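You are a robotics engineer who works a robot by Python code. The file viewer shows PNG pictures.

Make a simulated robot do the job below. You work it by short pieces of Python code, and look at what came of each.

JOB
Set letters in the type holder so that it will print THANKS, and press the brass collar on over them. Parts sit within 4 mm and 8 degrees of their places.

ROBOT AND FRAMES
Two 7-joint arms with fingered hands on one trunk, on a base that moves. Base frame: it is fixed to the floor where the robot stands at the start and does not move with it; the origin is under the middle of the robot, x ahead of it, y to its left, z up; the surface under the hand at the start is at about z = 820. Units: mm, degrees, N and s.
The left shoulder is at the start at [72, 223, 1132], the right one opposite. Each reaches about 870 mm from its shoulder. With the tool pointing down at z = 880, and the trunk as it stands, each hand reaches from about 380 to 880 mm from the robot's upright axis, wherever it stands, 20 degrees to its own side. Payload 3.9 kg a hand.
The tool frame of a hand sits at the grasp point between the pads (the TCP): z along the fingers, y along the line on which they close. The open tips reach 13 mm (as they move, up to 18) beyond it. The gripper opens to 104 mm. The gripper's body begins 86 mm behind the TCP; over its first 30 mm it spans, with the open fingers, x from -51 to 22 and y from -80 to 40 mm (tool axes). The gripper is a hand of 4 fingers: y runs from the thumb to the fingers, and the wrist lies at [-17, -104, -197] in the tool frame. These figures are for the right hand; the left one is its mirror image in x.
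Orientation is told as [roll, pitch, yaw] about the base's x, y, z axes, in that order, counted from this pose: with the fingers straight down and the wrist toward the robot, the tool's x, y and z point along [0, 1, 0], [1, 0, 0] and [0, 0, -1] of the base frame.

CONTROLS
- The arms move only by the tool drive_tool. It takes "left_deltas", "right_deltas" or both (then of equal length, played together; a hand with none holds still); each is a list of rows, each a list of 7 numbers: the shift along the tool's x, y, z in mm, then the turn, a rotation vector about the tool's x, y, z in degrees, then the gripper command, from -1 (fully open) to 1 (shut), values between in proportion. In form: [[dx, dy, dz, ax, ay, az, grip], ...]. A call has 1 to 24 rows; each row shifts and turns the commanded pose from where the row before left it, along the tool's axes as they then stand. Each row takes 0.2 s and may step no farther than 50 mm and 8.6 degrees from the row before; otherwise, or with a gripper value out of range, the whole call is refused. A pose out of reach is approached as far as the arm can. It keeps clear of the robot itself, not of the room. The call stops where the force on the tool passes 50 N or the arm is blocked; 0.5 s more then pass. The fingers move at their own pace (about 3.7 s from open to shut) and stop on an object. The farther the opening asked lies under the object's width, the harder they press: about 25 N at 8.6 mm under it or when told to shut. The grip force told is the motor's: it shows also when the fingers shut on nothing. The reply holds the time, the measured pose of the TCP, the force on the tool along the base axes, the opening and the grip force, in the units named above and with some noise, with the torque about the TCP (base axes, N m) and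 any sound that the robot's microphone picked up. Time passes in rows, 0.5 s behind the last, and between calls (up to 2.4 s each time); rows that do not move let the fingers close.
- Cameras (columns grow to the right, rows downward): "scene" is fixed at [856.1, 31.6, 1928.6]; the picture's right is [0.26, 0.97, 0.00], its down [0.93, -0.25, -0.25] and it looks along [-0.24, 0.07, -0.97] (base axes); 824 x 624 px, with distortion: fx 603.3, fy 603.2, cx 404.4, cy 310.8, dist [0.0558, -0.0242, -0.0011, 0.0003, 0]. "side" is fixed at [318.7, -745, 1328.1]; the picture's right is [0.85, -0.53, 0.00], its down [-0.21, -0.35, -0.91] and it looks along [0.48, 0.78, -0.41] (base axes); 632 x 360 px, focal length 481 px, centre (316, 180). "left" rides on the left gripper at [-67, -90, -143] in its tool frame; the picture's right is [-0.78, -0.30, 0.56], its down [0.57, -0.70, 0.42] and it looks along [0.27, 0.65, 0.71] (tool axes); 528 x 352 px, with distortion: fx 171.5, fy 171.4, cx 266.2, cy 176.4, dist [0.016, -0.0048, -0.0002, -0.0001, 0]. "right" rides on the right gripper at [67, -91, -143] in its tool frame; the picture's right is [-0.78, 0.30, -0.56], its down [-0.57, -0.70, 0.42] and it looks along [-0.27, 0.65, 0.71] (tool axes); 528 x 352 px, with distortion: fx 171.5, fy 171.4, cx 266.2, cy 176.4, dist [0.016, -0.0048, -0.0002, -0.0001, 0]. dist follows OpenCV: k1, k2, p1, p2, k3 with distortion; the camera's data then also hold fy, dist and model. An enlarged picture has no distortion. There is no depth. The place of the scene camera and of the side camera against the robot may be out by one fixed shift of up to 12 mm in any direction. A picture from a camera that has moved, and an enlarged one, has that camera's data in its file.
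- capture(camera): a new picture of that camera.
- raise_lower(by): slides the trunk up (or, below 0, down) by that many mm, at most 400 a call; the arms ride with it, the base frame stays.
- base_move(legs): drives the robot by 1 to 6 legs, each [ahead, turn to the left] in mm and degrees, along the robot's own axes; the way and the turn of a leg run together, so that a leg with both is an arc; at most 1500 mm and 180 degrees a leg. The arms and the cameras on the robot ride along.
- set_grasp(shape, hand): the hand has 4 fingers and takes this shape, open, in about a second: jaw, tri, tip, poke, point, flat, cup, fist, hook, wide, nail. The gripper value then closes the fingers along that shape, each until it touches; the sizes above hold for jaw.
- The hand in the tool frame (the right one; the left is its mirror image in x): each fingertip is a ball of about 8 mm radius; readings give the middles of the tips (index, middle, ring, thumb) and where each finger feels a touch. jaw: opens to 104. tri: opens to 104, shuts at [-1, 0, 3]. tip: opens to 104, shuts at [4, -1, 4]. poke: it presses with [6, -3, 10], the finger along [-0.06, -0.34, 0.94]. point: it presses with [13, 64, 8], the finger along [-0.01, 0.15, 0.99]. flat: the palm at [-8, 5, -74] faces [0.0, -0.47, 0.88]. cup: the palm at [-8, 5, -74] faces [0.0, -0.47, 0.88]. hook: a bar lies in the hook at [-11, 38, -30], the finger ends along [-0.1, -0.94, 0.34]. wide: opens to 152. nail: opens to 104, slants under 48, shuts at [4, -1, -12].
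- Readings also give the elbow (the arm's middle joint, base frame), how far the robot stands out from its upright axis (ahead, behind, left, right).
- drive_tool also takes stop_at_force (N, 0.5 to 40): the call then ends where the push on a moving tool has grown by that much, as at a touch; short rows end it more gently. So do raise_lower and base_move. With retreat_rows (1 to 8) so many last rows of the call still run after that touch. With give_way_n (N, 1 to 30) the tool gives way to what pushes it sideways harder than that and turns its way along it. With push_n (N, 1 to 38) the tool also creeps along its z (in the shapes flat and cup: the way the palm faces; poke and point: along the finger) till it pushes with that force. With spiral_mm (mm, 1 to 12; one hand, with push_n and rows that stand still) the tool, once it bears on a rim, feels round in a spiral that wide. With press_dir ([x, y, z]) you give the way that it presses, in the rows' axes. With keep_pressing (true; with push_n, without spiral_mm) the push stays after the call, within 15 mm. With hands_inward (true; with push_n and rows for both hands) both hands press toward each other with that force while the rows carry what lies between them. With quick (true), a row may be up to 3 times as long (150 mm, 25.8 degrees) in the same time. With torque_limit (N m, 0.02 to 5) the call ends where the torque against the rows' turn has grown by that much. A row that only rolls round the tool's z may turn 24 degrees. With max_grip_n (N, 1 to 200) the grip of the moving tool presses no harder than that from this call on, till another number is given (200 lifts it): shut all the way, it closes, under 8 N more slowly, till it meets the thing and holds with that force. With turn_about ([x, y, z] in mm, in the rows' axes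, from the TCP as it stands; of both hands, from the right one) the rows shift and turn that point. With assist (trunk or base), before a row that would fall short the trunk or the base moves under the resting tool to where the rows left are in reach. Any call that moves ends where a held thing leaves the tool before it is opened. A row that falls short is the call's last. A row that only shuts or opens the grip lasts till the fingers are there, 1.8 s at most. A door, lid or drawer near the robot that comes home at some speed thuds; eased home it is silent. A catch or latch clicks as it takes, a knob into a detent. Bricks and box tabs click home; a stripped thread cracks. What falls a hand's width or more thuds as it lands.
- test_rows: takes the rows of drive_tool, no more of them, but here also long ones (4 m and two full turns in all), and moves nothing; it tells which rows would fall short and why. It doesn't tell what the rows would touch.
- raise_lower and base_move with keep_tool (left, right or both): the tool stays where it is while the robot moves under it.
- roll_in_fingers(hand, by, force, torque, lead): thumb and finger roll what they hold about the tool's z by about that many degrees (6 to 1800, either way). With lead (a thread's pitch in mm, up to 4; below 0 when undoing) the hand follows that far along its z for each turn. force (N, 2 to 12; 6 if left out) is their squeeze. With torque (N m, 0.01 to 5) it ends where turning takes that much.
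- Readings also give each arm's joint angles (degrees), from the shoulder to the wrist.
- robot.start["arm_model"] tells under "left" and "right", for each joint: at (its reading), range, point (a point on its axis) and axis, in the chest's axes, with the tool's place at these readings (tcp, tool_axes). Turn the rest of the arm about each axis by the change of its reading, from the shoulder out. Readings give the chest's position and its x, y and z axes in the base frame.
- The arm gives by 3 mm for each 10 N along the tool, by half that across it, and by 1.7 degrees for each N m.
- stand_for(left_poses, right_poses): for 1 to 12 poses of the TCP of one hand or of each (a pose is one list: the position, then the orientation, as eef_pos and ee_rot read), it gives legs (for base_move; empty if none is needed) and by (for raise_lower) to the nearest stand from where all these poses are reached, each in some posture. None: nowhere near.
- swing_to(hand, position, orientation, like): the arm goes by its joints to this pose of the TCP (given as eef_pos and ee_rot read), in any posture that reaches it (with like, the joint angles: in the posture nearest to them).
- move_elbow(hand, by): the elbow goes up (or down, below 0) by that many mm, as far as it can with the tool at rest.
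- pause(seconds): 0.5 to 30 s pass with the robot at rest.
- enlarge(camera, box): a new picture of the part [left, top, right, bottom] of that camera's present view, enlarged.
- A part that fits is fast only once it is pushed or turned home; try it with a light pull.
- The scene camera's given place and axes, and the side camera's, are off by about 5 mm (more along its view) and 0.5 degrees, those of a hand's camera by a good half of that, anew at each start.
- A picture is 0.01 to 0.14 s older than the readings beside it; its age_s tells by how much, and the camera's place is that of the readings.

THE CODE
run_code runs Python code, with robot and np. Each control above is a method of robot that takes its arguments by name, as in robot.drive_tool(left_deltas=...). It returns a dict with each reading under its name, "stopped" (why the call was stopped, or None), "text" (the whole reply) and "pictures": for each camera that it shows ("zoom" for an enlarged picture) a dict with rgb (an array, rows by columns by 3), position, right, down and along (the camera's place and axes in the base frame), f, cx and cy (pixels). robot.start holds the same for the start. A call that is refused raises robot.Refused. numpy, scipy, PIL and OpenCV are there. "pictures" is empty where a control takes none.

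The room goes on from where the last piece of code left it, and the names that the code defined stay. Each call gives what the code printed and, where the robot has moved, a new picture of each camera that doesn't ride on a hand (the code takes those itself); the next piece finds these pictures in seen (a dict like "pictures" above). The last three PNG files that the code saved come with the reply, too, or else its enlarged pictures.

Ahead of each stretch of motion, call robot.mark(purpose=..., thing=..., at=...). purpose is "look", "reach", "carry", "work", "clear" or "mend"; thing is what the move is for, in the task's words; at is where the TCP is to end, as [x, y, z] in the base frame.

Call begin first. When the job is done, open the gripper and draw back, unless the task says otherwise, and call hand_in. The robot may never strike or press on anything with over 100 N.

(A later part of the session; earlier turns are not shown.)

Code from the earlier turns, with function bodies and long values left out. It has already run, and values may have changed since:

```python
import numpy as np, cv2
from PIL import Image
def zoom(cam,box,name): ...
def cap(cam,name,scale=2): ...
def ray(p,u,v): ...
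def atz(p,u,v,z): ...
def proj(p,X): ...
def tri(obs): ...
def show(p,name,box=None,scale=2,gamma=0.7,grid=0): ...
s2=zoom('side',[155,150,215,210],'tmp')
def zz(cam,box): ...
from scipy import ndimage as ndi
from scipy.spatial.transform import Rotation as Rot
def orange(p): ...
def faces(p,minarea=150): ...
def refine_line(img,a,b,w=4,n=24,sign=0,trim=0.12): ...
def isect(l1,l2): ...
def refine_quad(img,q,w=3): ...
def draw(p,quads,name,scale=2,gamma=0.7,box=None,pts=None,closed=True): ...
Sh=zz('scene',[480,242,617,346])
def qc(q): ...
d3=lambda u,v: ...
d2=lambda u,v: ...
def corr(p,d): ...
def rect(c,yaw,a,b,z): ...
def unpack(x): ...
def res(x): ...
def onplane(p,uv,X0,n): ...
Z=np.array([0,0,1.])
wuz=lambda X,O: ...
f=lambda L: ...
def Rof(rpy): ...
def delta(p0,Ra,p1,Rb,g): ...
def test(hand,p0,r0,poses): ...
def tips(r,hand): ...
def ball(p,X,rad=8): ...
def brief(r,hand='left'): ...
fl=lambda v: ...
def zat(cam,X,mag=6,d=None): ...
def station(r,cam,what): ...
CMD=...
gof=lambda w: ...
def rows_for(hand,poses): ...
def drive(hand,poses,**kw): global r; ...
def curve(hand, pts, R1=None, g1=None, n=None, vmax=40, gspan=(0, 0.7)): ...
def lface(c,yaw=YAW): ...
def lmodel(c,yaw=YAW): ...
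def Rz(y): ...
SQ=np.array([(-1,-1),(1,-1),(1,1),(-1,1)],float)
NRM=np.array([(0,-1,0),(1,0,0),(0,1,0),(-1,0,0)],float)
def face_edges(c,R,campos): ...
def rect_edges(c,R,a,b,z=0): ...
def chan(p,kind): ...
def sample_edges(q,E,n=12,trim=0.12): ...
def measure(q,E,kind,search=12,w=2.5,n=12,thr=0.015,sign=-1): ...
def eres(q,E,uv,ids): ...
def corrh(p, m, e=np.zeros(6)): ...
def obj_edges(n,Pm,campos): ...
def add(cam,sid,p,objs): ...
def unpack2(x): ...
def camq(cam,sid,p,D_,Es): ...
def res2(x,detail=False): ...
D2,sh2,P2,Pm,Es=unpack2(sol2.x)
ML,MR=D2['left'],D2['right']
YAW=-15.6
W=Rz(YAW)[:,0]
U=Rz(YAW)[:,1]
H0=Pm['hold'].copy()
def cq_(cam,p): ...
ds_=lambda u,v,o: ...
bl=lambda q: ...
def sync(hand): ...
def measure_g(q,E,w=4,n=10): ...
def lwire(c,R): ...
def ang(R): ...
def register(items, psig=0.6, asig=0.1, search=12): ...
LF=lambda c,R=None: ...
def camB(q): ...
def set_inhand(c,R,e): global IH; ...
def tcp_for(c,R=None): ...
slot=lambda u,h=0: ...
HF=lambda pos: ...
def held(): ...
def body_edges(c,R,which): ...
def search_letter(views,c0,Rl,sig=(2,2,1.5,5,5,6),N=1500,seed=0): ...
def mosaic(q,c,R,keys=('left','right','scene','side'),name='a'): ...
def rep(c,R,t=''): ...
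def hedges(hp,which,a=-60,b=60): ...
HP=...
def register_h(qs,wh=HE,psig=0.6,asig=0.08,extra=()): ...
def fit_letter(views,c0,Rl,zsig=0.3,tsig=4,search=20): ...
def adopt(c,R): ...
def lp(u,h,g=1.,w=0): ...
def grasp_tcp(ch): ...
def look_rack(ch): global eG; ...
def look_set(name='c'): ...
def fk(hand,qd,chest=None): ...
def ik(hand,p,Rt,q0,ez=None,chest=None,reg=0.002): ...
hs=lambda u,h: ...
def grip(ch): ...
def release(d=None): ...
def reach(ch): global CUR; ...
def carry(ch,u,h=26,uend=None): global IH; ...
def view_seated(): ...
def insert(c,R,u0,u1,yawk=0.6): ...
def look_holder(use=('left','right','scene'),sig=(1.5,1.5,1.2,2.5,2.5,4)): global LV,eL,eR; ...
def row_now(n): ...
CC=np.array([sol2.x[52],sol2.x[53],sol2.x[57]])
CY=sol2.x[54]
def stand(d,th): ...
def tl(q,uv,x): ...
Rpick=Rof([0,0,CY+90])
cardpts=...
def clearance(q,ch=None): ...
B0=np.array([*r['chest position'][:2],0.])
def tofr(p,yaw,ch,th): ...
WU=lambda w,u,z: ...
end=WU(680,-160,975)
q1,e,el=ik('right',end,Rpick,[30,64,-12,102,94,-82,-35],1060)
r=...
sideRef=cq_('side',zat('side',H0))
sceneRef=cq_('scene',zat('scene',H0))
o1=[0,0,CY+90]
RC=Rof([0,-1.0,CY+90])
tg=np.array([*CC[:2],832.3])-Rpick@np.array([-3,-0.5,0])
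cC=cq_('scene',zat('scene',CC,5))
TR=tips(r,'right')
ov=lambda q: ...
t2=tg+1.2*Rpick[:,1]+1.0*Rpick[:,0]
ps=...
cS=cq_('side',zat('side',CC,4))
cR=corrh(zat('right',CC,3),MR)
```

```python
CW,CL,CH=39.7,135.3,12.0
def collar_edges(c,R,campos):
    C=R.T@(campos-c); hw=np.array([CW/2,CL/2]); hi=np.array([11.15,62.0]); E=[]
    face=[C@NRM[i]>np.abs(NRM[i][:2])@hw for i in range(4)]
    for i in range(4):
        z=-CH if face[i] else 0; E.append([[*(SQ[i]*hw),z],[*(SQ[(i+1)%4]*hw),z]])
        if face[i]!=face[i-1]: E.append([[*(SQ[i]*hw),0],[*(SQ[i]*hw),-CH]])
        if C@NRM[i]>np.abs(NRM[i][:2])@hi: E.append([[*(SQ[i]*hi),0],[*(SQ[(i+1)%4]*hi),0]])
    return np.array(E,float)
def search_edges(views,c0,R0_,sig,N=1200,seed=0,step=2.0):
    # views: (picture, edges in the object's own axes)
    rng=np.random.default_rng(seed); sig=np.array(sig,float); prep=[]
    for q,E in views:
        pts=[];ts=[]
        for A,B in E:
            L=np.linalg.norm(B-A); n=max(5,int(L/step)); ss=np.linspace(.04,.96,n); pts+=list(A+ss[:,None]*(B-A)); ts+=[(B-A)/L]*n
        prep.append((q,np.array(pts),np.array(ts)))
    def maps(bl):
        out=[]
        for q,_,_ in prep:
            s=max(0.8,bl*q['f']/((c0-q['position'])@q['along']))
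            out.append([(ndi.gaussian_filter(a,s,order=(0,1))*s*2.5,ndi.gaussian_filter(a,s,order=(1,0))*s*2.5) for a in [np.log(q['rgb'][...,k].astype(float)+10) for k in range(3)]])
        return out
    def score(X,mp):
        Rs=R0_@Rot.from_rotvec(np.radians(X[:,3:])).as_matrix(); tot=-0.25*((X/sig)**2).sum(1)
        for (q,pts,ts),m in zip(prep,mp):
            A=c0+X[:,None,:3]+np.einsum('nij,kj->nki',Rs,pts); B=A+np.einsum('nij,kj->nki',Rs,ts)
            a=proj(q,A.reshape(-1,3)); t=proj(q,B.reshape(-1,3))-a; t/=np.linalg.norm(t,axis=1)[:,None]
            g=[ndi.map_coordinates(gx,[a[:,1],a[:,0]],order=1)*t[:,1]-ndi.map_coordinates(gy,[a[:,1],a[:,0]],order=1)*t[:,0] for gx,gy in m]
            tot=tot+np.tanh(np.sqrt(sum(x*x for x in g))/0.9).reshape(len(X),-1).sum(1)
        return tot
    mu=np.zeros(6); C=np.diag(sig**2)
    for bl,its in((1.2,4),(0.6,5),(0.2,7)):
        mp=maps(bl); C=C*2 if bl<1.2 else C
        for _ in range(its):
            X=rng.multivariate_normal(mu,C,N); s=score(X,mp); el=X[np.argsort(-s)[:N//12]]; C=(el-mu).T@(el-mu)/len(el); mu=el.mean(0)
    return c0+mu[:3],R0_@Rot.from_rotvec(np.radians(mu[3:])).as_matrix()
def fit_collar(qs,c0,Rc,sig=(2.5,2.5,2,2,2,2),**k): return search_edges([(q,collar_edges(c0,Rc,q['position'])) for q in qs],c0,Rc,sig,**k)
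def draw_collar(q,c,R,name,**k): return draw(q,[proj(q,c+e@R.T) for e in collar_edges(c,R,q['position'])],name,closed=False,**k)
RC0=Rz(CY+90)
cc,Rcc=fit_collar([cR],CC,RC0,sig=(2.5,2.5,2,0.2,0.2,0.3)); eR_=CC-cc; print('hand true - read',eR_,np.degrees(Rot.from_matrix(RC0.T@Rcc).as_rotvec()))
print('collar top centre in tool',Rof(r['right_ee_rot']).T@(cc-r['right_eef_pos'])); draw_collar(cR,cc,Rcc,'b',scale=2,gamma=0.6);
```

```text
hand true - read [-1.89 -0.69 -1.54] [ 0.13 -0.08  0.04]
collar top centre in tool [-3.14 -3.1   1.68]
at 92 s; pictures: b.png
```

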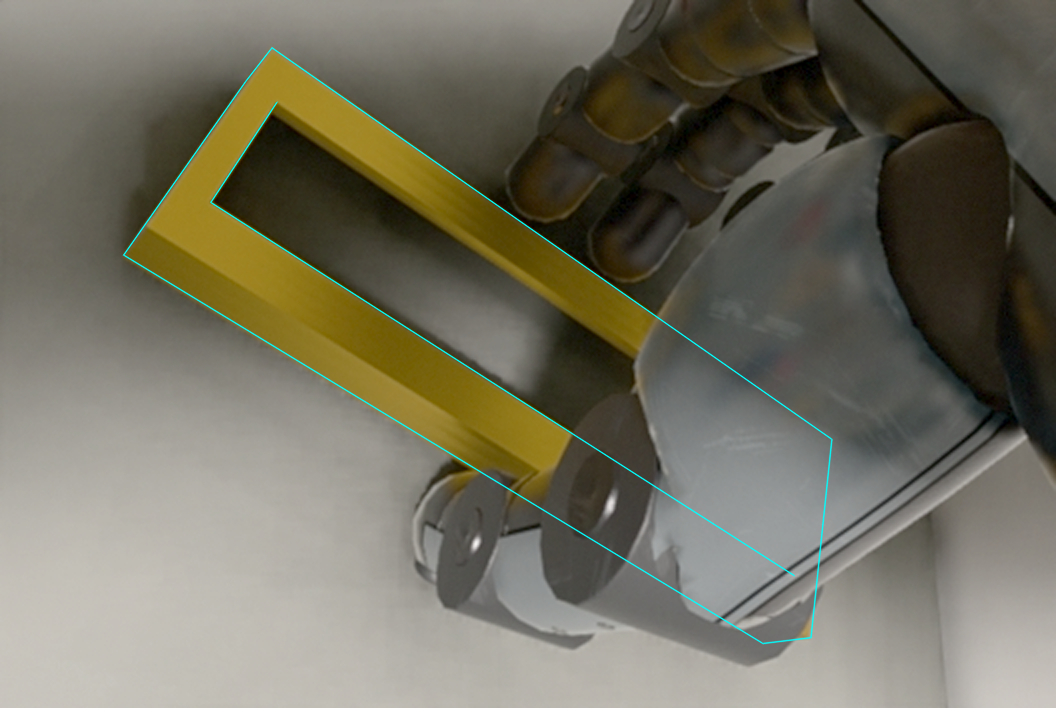

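```python
sync('right'); p0,Rt,_=CMD['right']; p1=p0-2.3*Rpick[:,1]
robot.mark(purpose='reach',thing='brass collar',at=fl(p1))
drive('right',[(p1,Rt,gof(46)),(p1,Rt,1.)],max_grip_n=16)
cS=cq_('side',zat('side',CC,4)); cR=corrh(zat('right',CC,3),MR); cC=cq_('scene',zat('scene',CC,5))
c1,R1=fit_collar([cS,cC],CC,RC0); print('world',RC0.T@(c1-CC),np.degrees(Rot.from_matrix(RC0.T@R1).as_rotvec()))
cc,Rcc=fit_collar([cR],c1-eR_,R1); Rt=Rof(r['right_ee_rot']); IC=(Rt.T@(cc-r['right_eef_pos']),Rt.T@Rcc); print('in tool',IC[0],np.degrees(Rot.from_matrix(RC0.T@Rcc).as_rotvec()))
draw_collar(cS,c1,R1,'a',scale=2,gamma=0.6); draw_collar(cR,cc,Rcc,'b',scale=2,gamma=0.6);
```

```text
t 92.9 stopped: None {'eef_pos': [804.1, -294.3, 833.4], 'ee_rot': [-0.2, -1.2, 64.0], 'contact_force': [0.9, 0.9, 0.1], 'wrist_torque': [-0.03, -0.01, -0.02], 'width': 36.5, 'finger_force': 16.0, 'shape': 'jaw', 'fingertips': [[9.4, 26.8, 3.0], [-10.5, 26.7, 2.6], [-31.9, 26.6, -0.1], [-0.3, -24.1, 2.5]], 'touch': [[9.1, 22.2, 4.4], [-11.4, 21.0, 3.9], [-32.4, 20.6, 2.2], [0.1, -18.0, 3.4]], 'joint angles': [39.6, 49.8, -23.4, 76.0, 86.7, -75.0, -50.1], 'elbow': [418.5, -415.6, 1009.7]}
    {"right joints allow a turn about the tool's z of": [200.0, -40.0]}
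   meas-cmd [-1.    0.07 -0.2 ]
world [0.24 0.16 0.1 ] [-0.13 -0.82 -0.65]
in tool [-4.58 -0.35  2.18] [ 0.15 -0.3  -0.87]
at 93 s; pictures: scene, side, a.png, b.png
```

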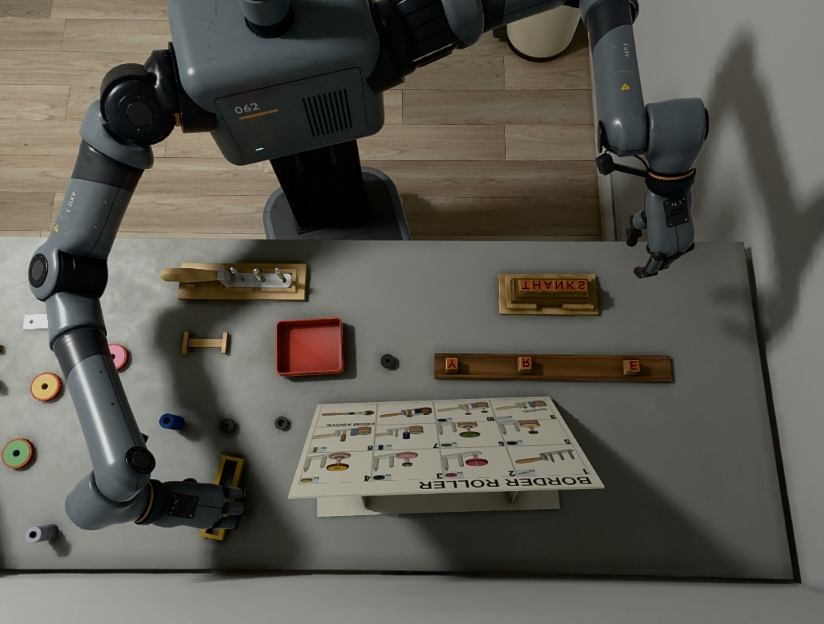

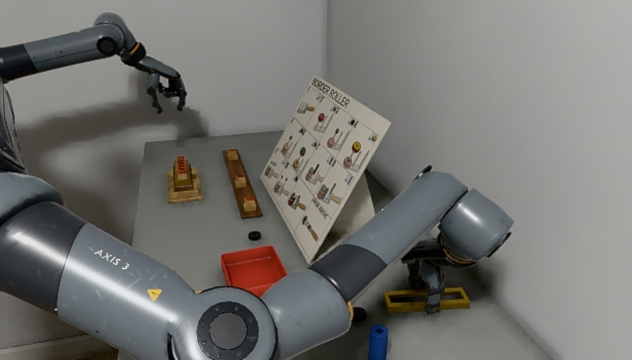

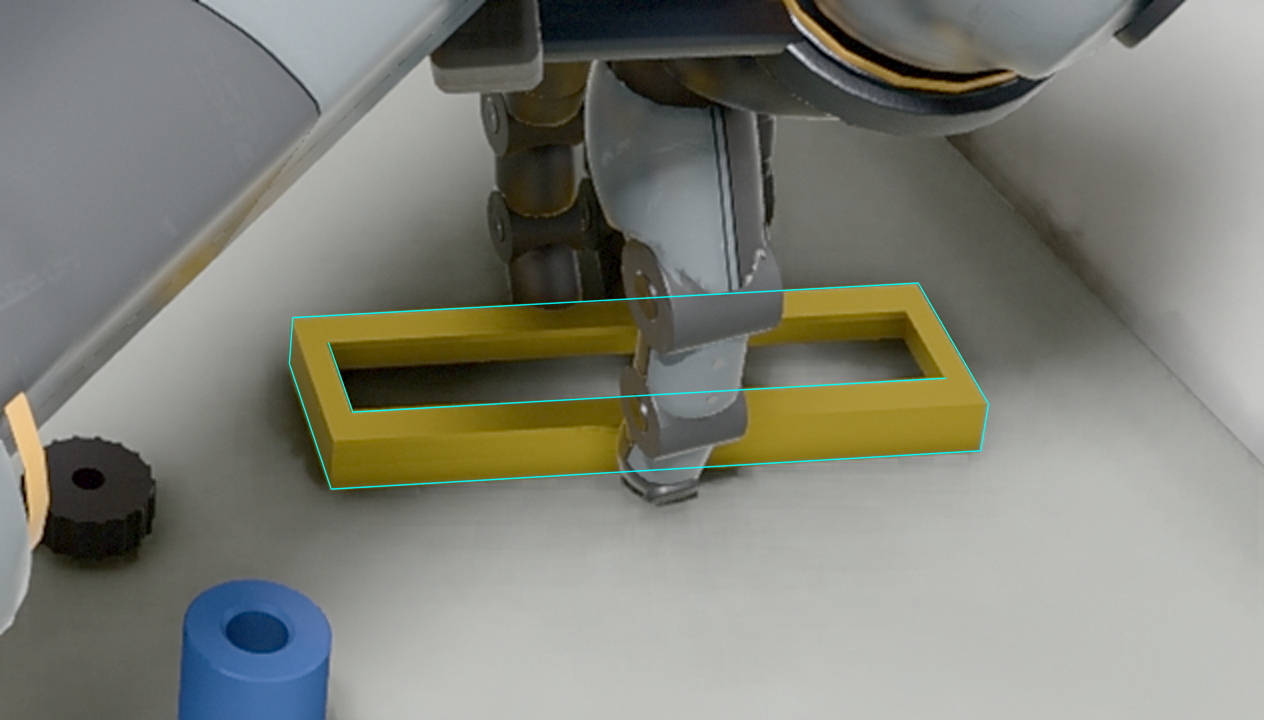

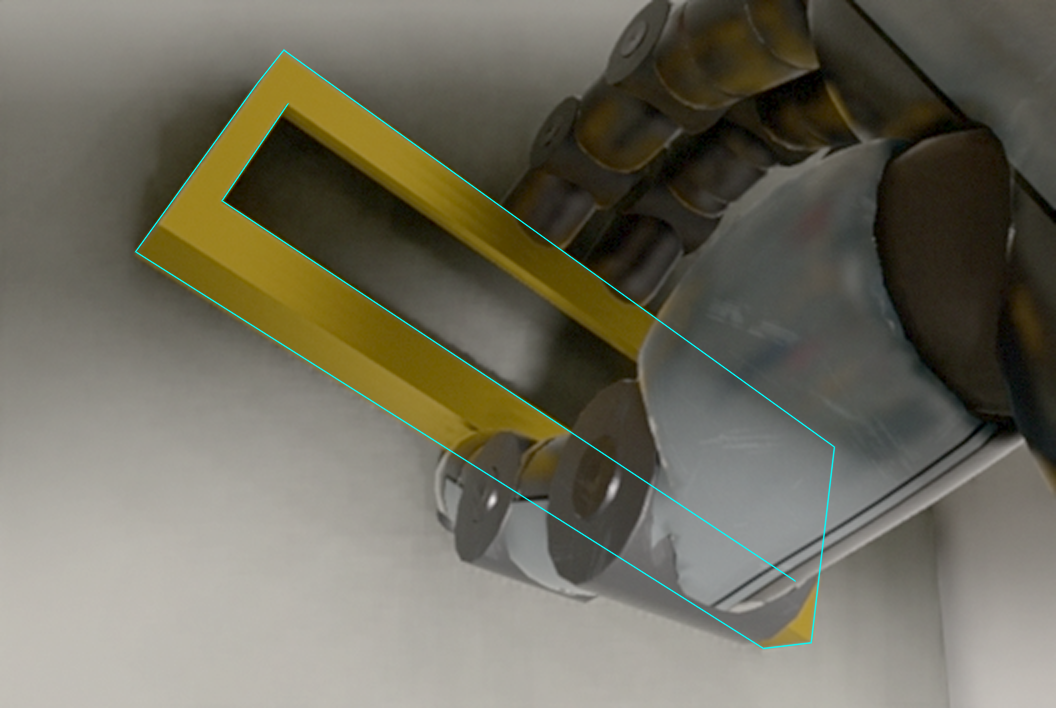

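```python
def heldc():
    Rt=Rof(r['right_ee_rot']); return np.array(r['right_eef_pos'])+Rt@IC[0],Rt@IC[1]
def check_collar():
    global IC
    c0,Rc=heldc(); q=corrh(zat('right',c0,3),MR); cc,Rcc=fit_collar([q],c0,Rc,sig=(1.5,1.5,1.5,2,3,2)); Rt=Rof(r['right_ee_rot'])
    print('change',Rc.T@(cc-c0),np.degrees(Rot.from_matrix(Rc.T@Rcc).as_rotvec())); IC=(Rt.T@(cc-r['right_eef_pos']),Rt.T@Rcc); print('in tool',IC[0]); draw_collar(q,cc,Rcc,'b',scale=1.5,gamma=0.6)
sync('right'); p0,Rt,_=CMD['right']
robot.mark(purpose='carry',thing='brass collar',at=fl(H0+5*Z))
drive('right',[(p0+z*Z,Rt,1.) for z in(4,13,24)]); check_collar()
```

```text
t 93.9 stopped: None {'eef_pos': [804.6, -294.9, 856.7], 'ee_rot': [-0.2, -1.2, 63.9], 'contact_force': [-0.2, 0.0, -1.1], 'wrist_torque': [-0.02, 0.0, 0.02], 'width': 36.0, 'finger_force': 15.4, 'shape': 'jaw', 'fingertips': [[9.4, 26.8, 3.0], [-10.5, 26.7, 2.6], [-31.9, 26.6, -0.1], [-0.3, -24.1, 2.5]], 'touch': [[9.6, 21.0, 4.5], [-11.6, 20.6, 2.9], [-31.5, 21.1, 2.2], [-0.6, -17.8, 3.1]], 'joint angles': [40.6, 51.0, -22.4, 77.6, 87.3, -76.9, -48.2], 'elbow': [419.9, -415.8, 1018.8]}
    {"right joints allow a turn about the tool's z of": [150.0, -50.0]}
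   meas-cmd [ 0.5 -0.6 -0.7]
change [ 1.01 -0.05 -1.28] [0.21 0.16 0.16]
in tool [-4.63  0.63  3.47]
at 94 s; pictures: scene, side, b.png
```

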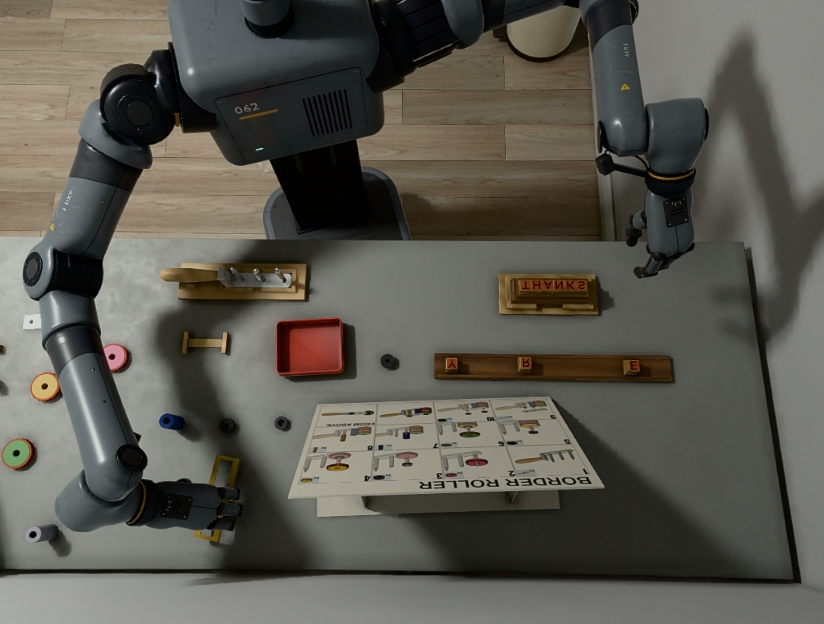

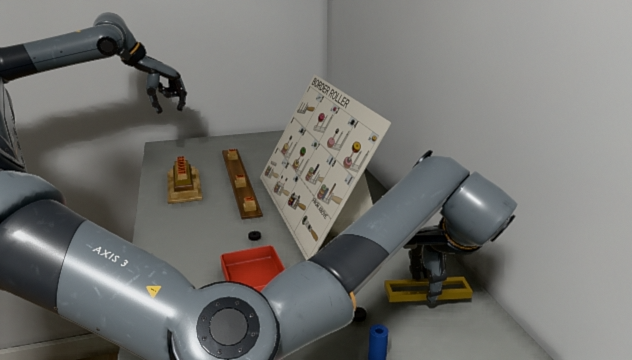

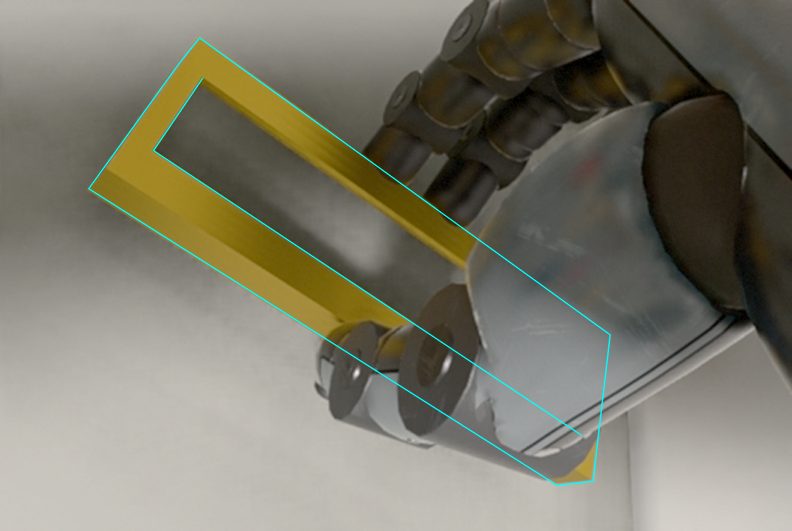

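```python
sync('right'); p0,Rt,_=CMD['right']; mid=np.array([618,-68,925.])
ps=curve('right',[p0+85*Z-20*W,WU(630,-60,928),mid],Rof([0,-1,5]),n=14)
print('card clearance',min(np.linalg.norm((p+np.array([[68,20,15],[-72,20,15],[0,50,-30],[-45,50,-30],[85,-91,-143]])@Rq.T)[:,None]-cardpts[None],axis=2).min() for p,Rq,_ in ps))
ch=stand(50,20); ex=[tofr(p,y,ch,20) for p,y in [(H0+55*Z-80*U,-5),(H0+40*Z,YAW),(H0,YAW)]]
t=robot.test_rows(right_deltas=rows_for('right',ps+[(p,Rof(o),1.) for p,o in ex]))['text']; print(t); assert t.startswith('every')
robot.mark(purpose='carry',thing='brass collar',at=fl(H0+5*Z))
drive('right',ps); assert r['stopped'] is None and r['right_width']>30
r=robot.base_move(legs=[[50,20]]); print(r['text']); check_collar()
```

```text
card clearance 85.17354414120868
every row is in reach
right fingertips at the last pose, as now bent (base frame): [[678.0, 190.0, 858.0], [666.0, 174.0, 860.0], [654.0, 157.0, 863.0], [631.0, 212.0, 859.0]]
t 97.2 stopped: None {'eef_pos': [618.3, -68.0, 926.1], 'ee_rot': [-0.2, -1.0, 5.4], 'contact_force': [-0.2, -0.4, -1.5], 'wrist_torque': [-0.02, -0.01, 0.03], 'width': 35.8, 'finger_force': 16.2, 'shape': 'jaw', 'fingertips': [[9.4, 26.8, 3.0], [-10.6, 27.0, 4.4], [-31.9, 26.6, -0.1], [0.1, -23.8, 3.0]], 'touch': [[9.3, 22.5, 4.1], [-11.0, 21.8, 3.3], [-32.1, 20.7, 2.0], [0.1, -18.2, 3.8]], 'joint angles': [31.0, 38.7, -44.0, 139.2, 20.5, -103.8, 62.2], 'elbow': [398.9, -373.5, 944.7]}
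    {"right joints allow a turn about the tool's z of": [20.0, -250.0]}
   meas-cmd [0.3 0.  1.1]
clock: 99.0
left_eef_pos: [478.7, 611.9, 996.2]
left_ee_rot: [-0.7, -1.1, 21.8]
left_contact_force: [-0.8, -0.1, -0.1]
left_wrist_torque: [-0.03, -0.01, 0.0]
left_width: 35.6
left_finger_force: 0.1
left_shape: tip
left_fingertips: [[-8.2, 25.1, 3.8], [10.8, -4.1, -46.4], [30.5, -7.4, -54.2], [0.2, -26.0, 3.2]]
left_joint angles: [-35.6, 79.9, 43.9, 123.8, 78.2, -65.2, 21.8]
left_elbow: [44.2, 487.0, 1111.0]
right_eef_pos: [663.7, 100.7, 925.4]
right_ee_rot: [-0.3, -0.9, 25.3]
right_contact_force: [-0.1, -0.8, 0.3]
right_wrist_torque: [-0.02, 0.01, 0.0]
right_width: 35.8
right_finger_force: 15.5
right_shape: jaw
right_fingertips: [[9.4, 26.8, 3.0], [-10.6, 27.0, 4.4], [-31.9, 26.6, -0.1], [0.1, -23.8, 3.0]]
right_touch: [[8.3, 21.9, 4.1], [-10.4, 21.0, 2.9], [-31.5, 21.4, 1.8], [0.3, -18.3, 2.5]]
right_joint angles: [30.9, 38.7, -44.0, 139.2, 20.5, -103.8, 62.2]
right_elbow: [556.8, -260.1, 942.6]
trunk travel left (down, up): [-583.0, 357.0]
robot x, y, heading: [205.0, 7.1, 19.9]
stands out: [528.0, 240.0, 570.0, 447.0]
chest position: [205.1, 8.8, 1130.8]
chest axes: [[0.9409, 0.3388, -0.0006], [-0.3388, 0.9409, -0.0006], [0.0004, 0.0008, 1.0]]
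change [-0.    2.1   1.45] [ 0.96 -0.39 -0.33]
in tool [-2.55  0.68  2.  ]
at 99 s; pictures: scene, side, b.png
```

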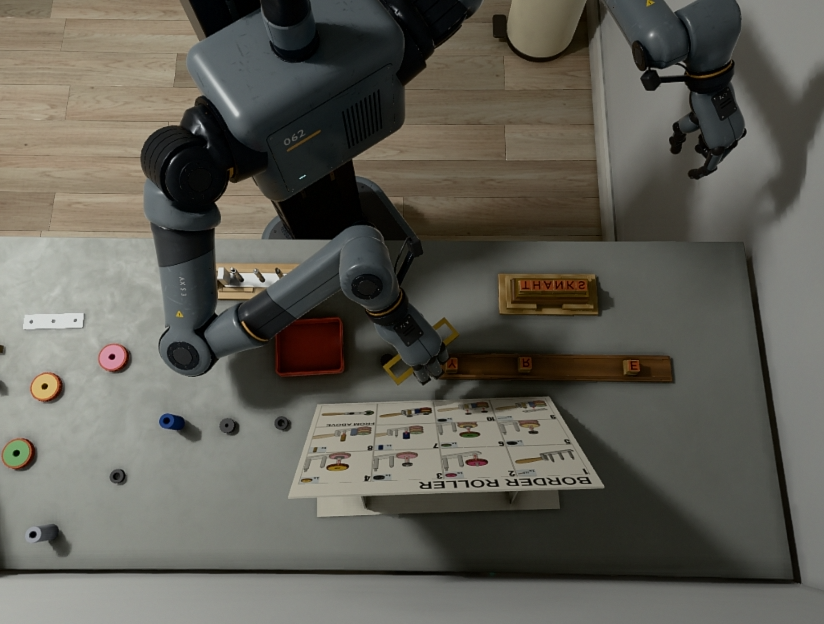

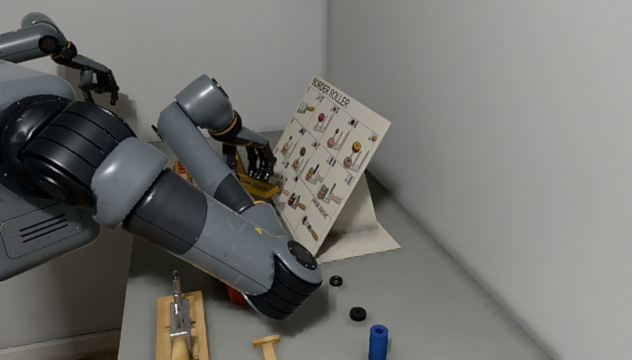

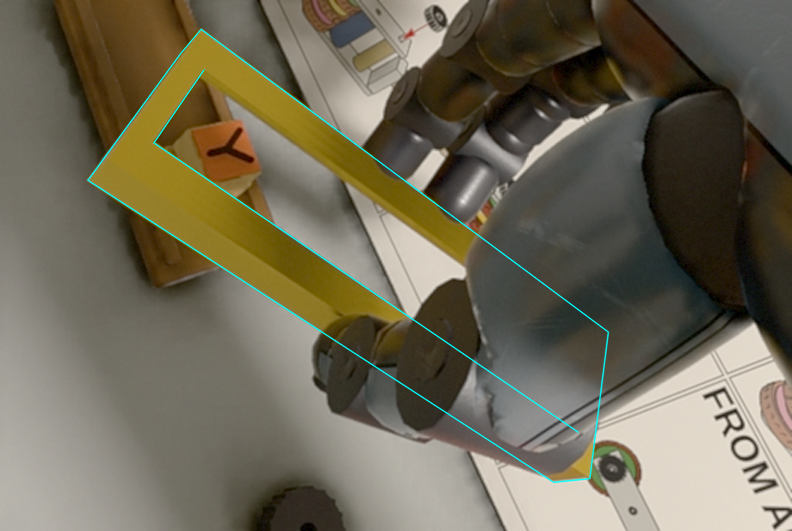

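```python
robot.mark(purpose='carry',thing='brass collar',at=fl(H0+5*Z))
r=robot.move_elbow(hand='right',by=190); brief(r,'right')
IC=(np.array([-3.6,0.4,2.3]),IC[1])
def tcpc(w,u,h,Rc=None):
    # collar's top centre at (w,u) and its underside h over the rim
    Rt=(Rz(Pm['hy']) if Rc is None else Rc)@IC[1].T; return H0+w*W+u*U+(h+CH)*Z-Rt@IC[0],Rt
sync('right'); p0=CMD['right'][0]; tp,Rt=tcpc(-0.4,-1.2,23)
ps=curve('right',[p0+120*U-70*W+5*Z,tp+45*Z,tp],Rt,n=13)
t=robot.test_rows(right_deltas=rows_for('right',ps+[(tp-36*Z,Rt,1.)]))['text']; print(t); assert t.startswith('every')
drive('right',ps)
```

```text
t 100.6 stopped: None {'eef_pos': [663.3, 100.2, 925.3], 'ee_rot': [-0.3, -0.9, 25.3], 'contact_force': [0.1, 0.2, -0.9], 'wrist_torque': [0.01, 0.04, 0.0], 'width': 35.4, 'finger_force': 16.1, 'shape': 'jaw', 'fingertips': [[9.4, 26.8, 3.0], [-10.6, 27.0, 4.4], [-31.9, 26.6, -0.1], [-0.1, -24.3, 3.3]], 'touch': [[8.7, 21.7, 4.1], [-11.2, 22.0, 4.4], [-31.7, 20.9, 3.5], [0.3, -17.6, 3.2]], 'joint angles': [66.0, 67.4, -74.3, 143.8, 40.1, -81.6, 90.2], 'elbow': [614.8, -306.3, 1128.8]}
every row is in reach
right fingertips at the last pose, as now bent (base frame): [[631.0, 372.0, 862.0], [626.0, 352.0, 863.0], [621.0, 332.0, 867.0], [579.0, 376.0, 863.0]]
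t 103.7 stopped: None {'eef_pos': [601.4, 369.6, 901.4], 'ee_rot': [-1.2, -0.4, -14.3], 'contact_force': [-0.6, 0.0, -1.4], 'wrist_torque': [0.05, -0.03, -0.03], 'width': 35.6, 'finger_force': 15.8, 'shape': 'jaw', 'fingertips': [[9.4, 26.8, 3.0], [-10.6, 27.0, 4.4], [-31.4, 26.8, 1.5], [0.6, -23.6, 2.7]], 'touch': [[8.0, 22.0, 4.4], [-10.7, 21.4, 2.8], [-32.1, 21.9, 2.7], [1.1, -18.0, 2.6]], 'joint angles': [98.7, -1.4, -87.2, 76.7, 68.7, -100.5, 130.9], 'elbow': [566.2, 44.4, 1156.0]}
    {"right joints allow a turn about the tool's z of": [10.0, -180.0]}
   meas-cmd [-2.    0.74  0.18]
at 104 s; pictures: scene, side
```

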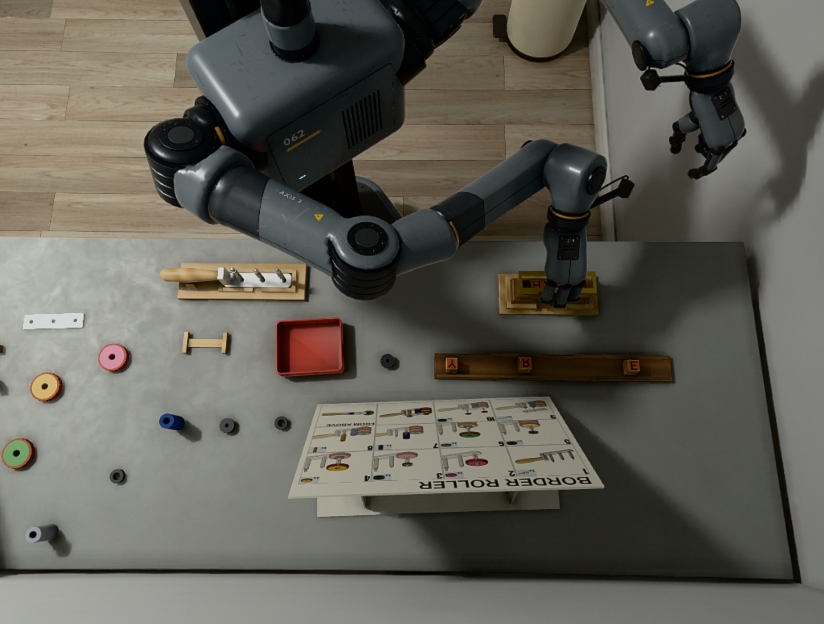

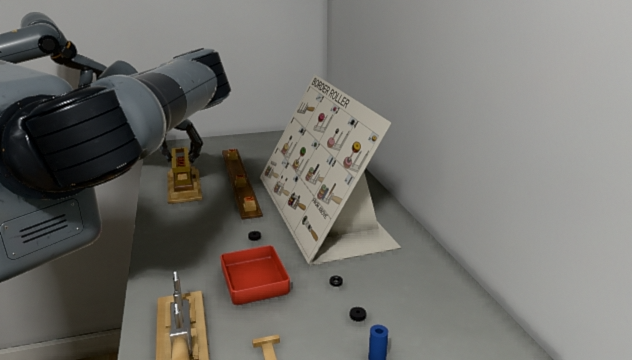

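```python
def hl(which): return (hedges(HP,which)-H0)@Rz(Pm['hy'])
# where the holder now stands, from the unobstructed pictures
Hc,HR=search_edges([(sceneRef,hl(['near_o','far_i','R_i'])),(sceneRef,hl(['L_o'])),(sideRef,hl(['far_o','R_b','far_v','near_v','near_o']))],H0,Rz(Pm['hy']),(0.5,0.5,0.02,0.01,0.01,0.3))
Hc0,HR0=search_edges([(cq_('scene',Sh),hl(['near_o','far_i','R_i'])),(cq_('scene',Sh),hl(['L_o'])),(cq_('side',s2),hl(['far_o','R_b','far_v','near_v','near_o']))],H0,Rz(Pm['hy']),(0.5,0.5,0.02,0.01,0.01,0.3))
print('holder now',wuz(Hc,H0),ang(HR),' at start',wuz(Hc0,H0),ang(HR0))
def look_collar(sig=(2,2,2,1.5,2,1.5),c0=None,Rc=None):
    global QV
    if c0 is None: c0,Rc=heldc()
    m=(c0+H0)/2
    QV=dict(scene=cq_('scene',zat('scene',m)),side=cq_('side',zat('side',m)),right=corrh(zat('right',m+30*U,3.5),MR),left=corrh(zat('left',m,4),ML))
    c,R=fit_collar([QV['scene'],QV['side']],c0,Rc,sig); print('fixed cams: top centre',wuz(c,H0),'angles',ang(R),' by readings',wuz(c0,H0),ang(Rc))
    a=draw_collar(QV['scene'],c,R,'a',box=[140,180,680,440],scale=2,gamma=0.6); b=draw_collar(QV['side'],c,R,'b',box=[196,40,436,320],scale=3.5,gamma=0.6)
    Image.fromarray(np.vstack([draw_collar(QV[k],c,R,'c',scale=1.8,gamma=0.6) for k in('right','left')])).save('c.png')
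    return c,R
c,R=look_collar()
```

```text
holder now [-0.31 -0.36 -0.  ] [-0.    0.    0.23]  at start [0.1  0.06 0.  ] [-0.   -0.01 -0.01]
fixed cams: top centre [-0.94  1.13 33.69] angles [ 0.5  -0.08 -0.15]  by readings [-2.51 -1.01 35.16] [0.31 0.25 0.5 ]
at 104 s; pictures: a.png, b.png, c.png
```

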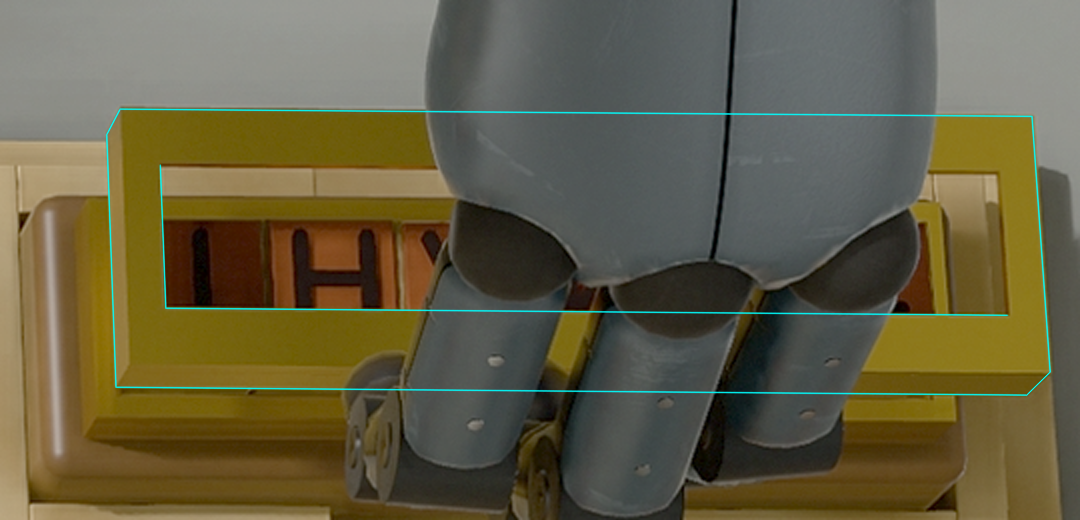

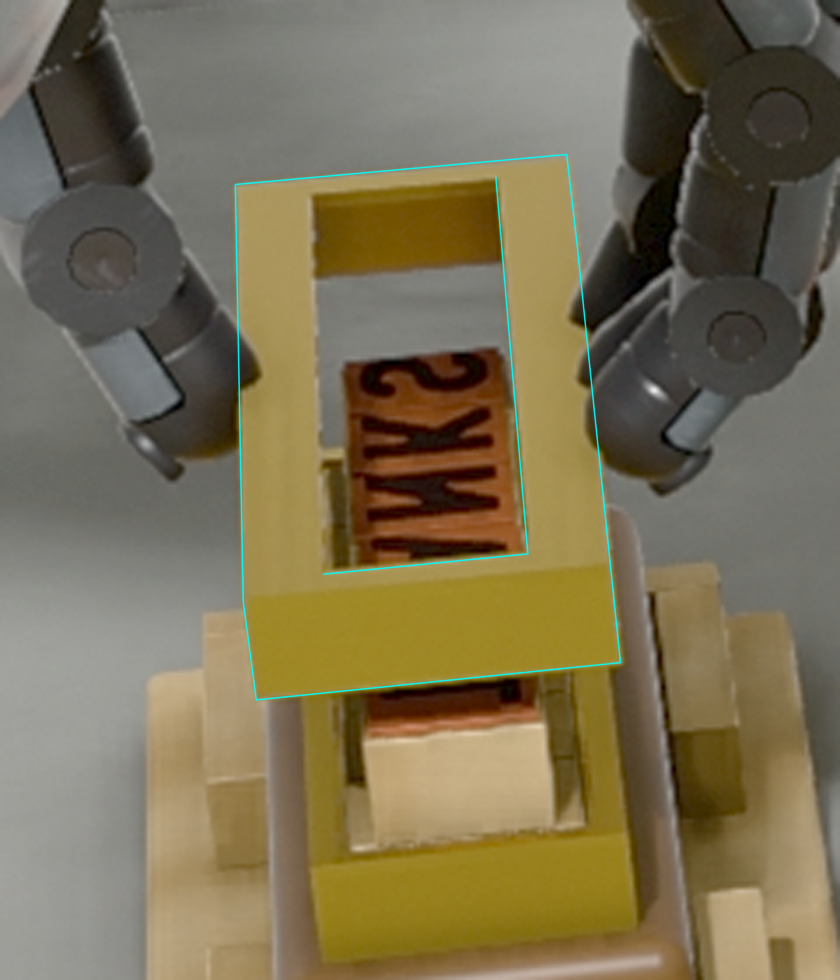

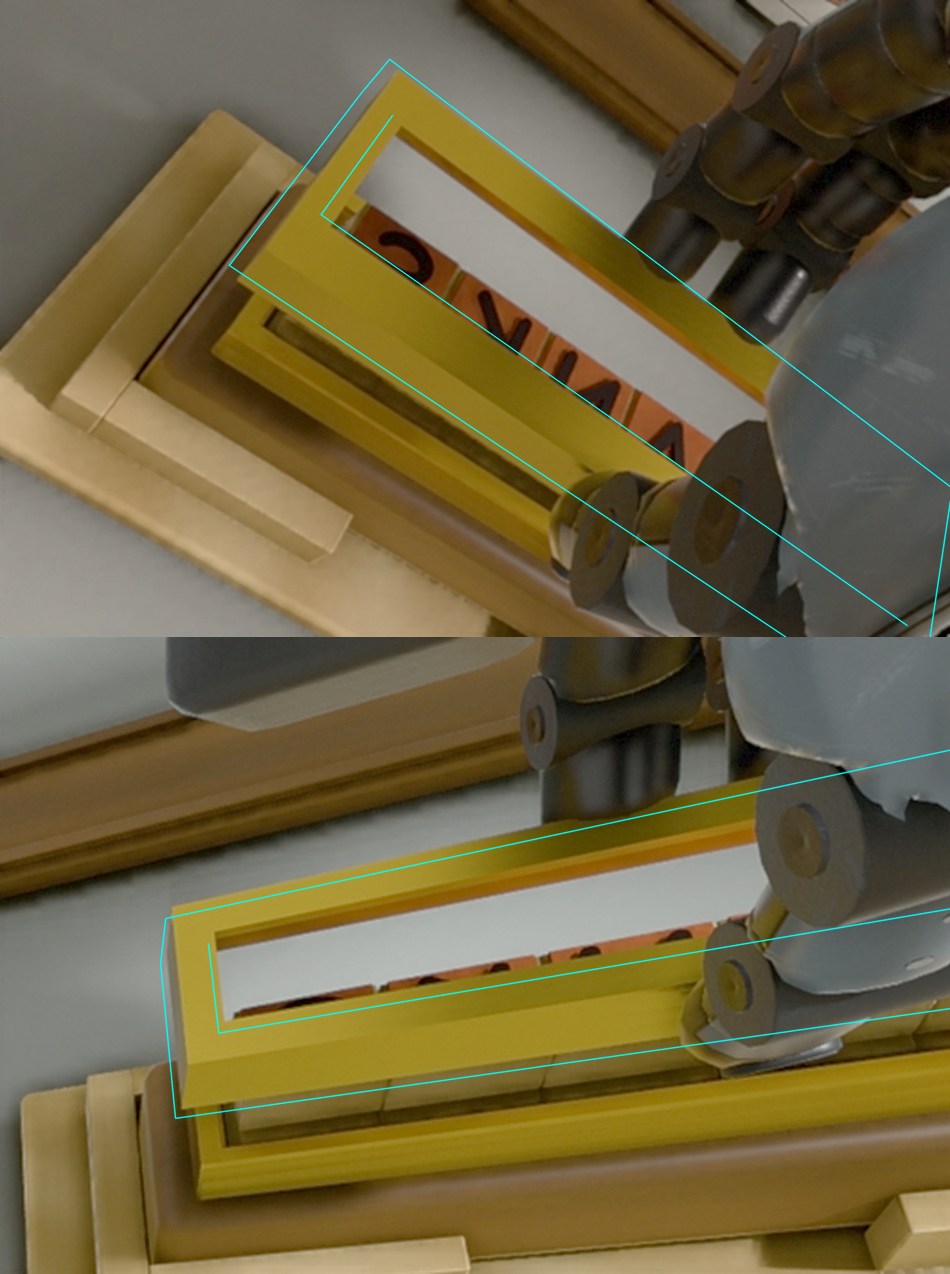

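```python
RH=Rz(YAW+0.23)
def adoptc(c,R):
    global IC
    sync('right'); Rt=Rof(r['right_ee_rot']); IC=(Rt.T@(c-r['right_eef_pos']),Rt.T@R)
def cp(w,u,h,g=1.): return (*tcpc(w,u,h,RH),g)
adoptc(c,R)
ps=[cp(-0.6,0.0,19),cp(-0.4,-0.8,13),cp(-0.4,-0.8,8),cp(-0.4,-0.8,5.5)]
robot.mark(purpose='carry',thing='brass collar',at=fl(cp(-0.35,-0.4,-3)[0]))
drive('right',ps,stop_at_force=3)
c,R=look_collar(sig=(1.5,1.5,1.5,0.7,1,0.7))
```

```text
t 105.2 stopped: None {'eef_pos': [602.9, 369.1, 884.0], 'ee_rot': [-1.8, -0.6, -14.3], 'contact_force': [-0.5, -0.2, -0.8], 'wrist_torque': [0.04, 0.0, -0.02], 'width': 35.4, 'finger_force': 15.8, 'shape': 'jaw', 'fingertips': [[9.4, 26.8, 3.0], [-10.6, 27.0, 4.4], [-31.9, 25.8, 1.2], [0.6, -23.6, 2.7]], 'touch': [[8.4, 21.1, 3.8], [-11.2, 20.8, 3.3], [-32.4, 20.8, 3.1], [1.9, -18.4, 3.3]], 'joint angles': [100.4, -1.9, -91.1, 76.2, 71.9, -97.1, 132.0], 'elbow': [565.3, 49.4, 1163.4]}
    {"right joints allow a turn about the tool's z of": [10.0, -180.0]}
   meas-cmd [ 1.5   1.49 -1.2 ]
fixed cams: top centre [ 0.21 -0.03 17.31] angles [ 0.88 -0.3  -0.16]  by readings [ 0.66  1.02 16.31] [-0.09 -0.3  -0.16]
at 105 s; pictures: scene, side, a.png, b.png, c.png
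```

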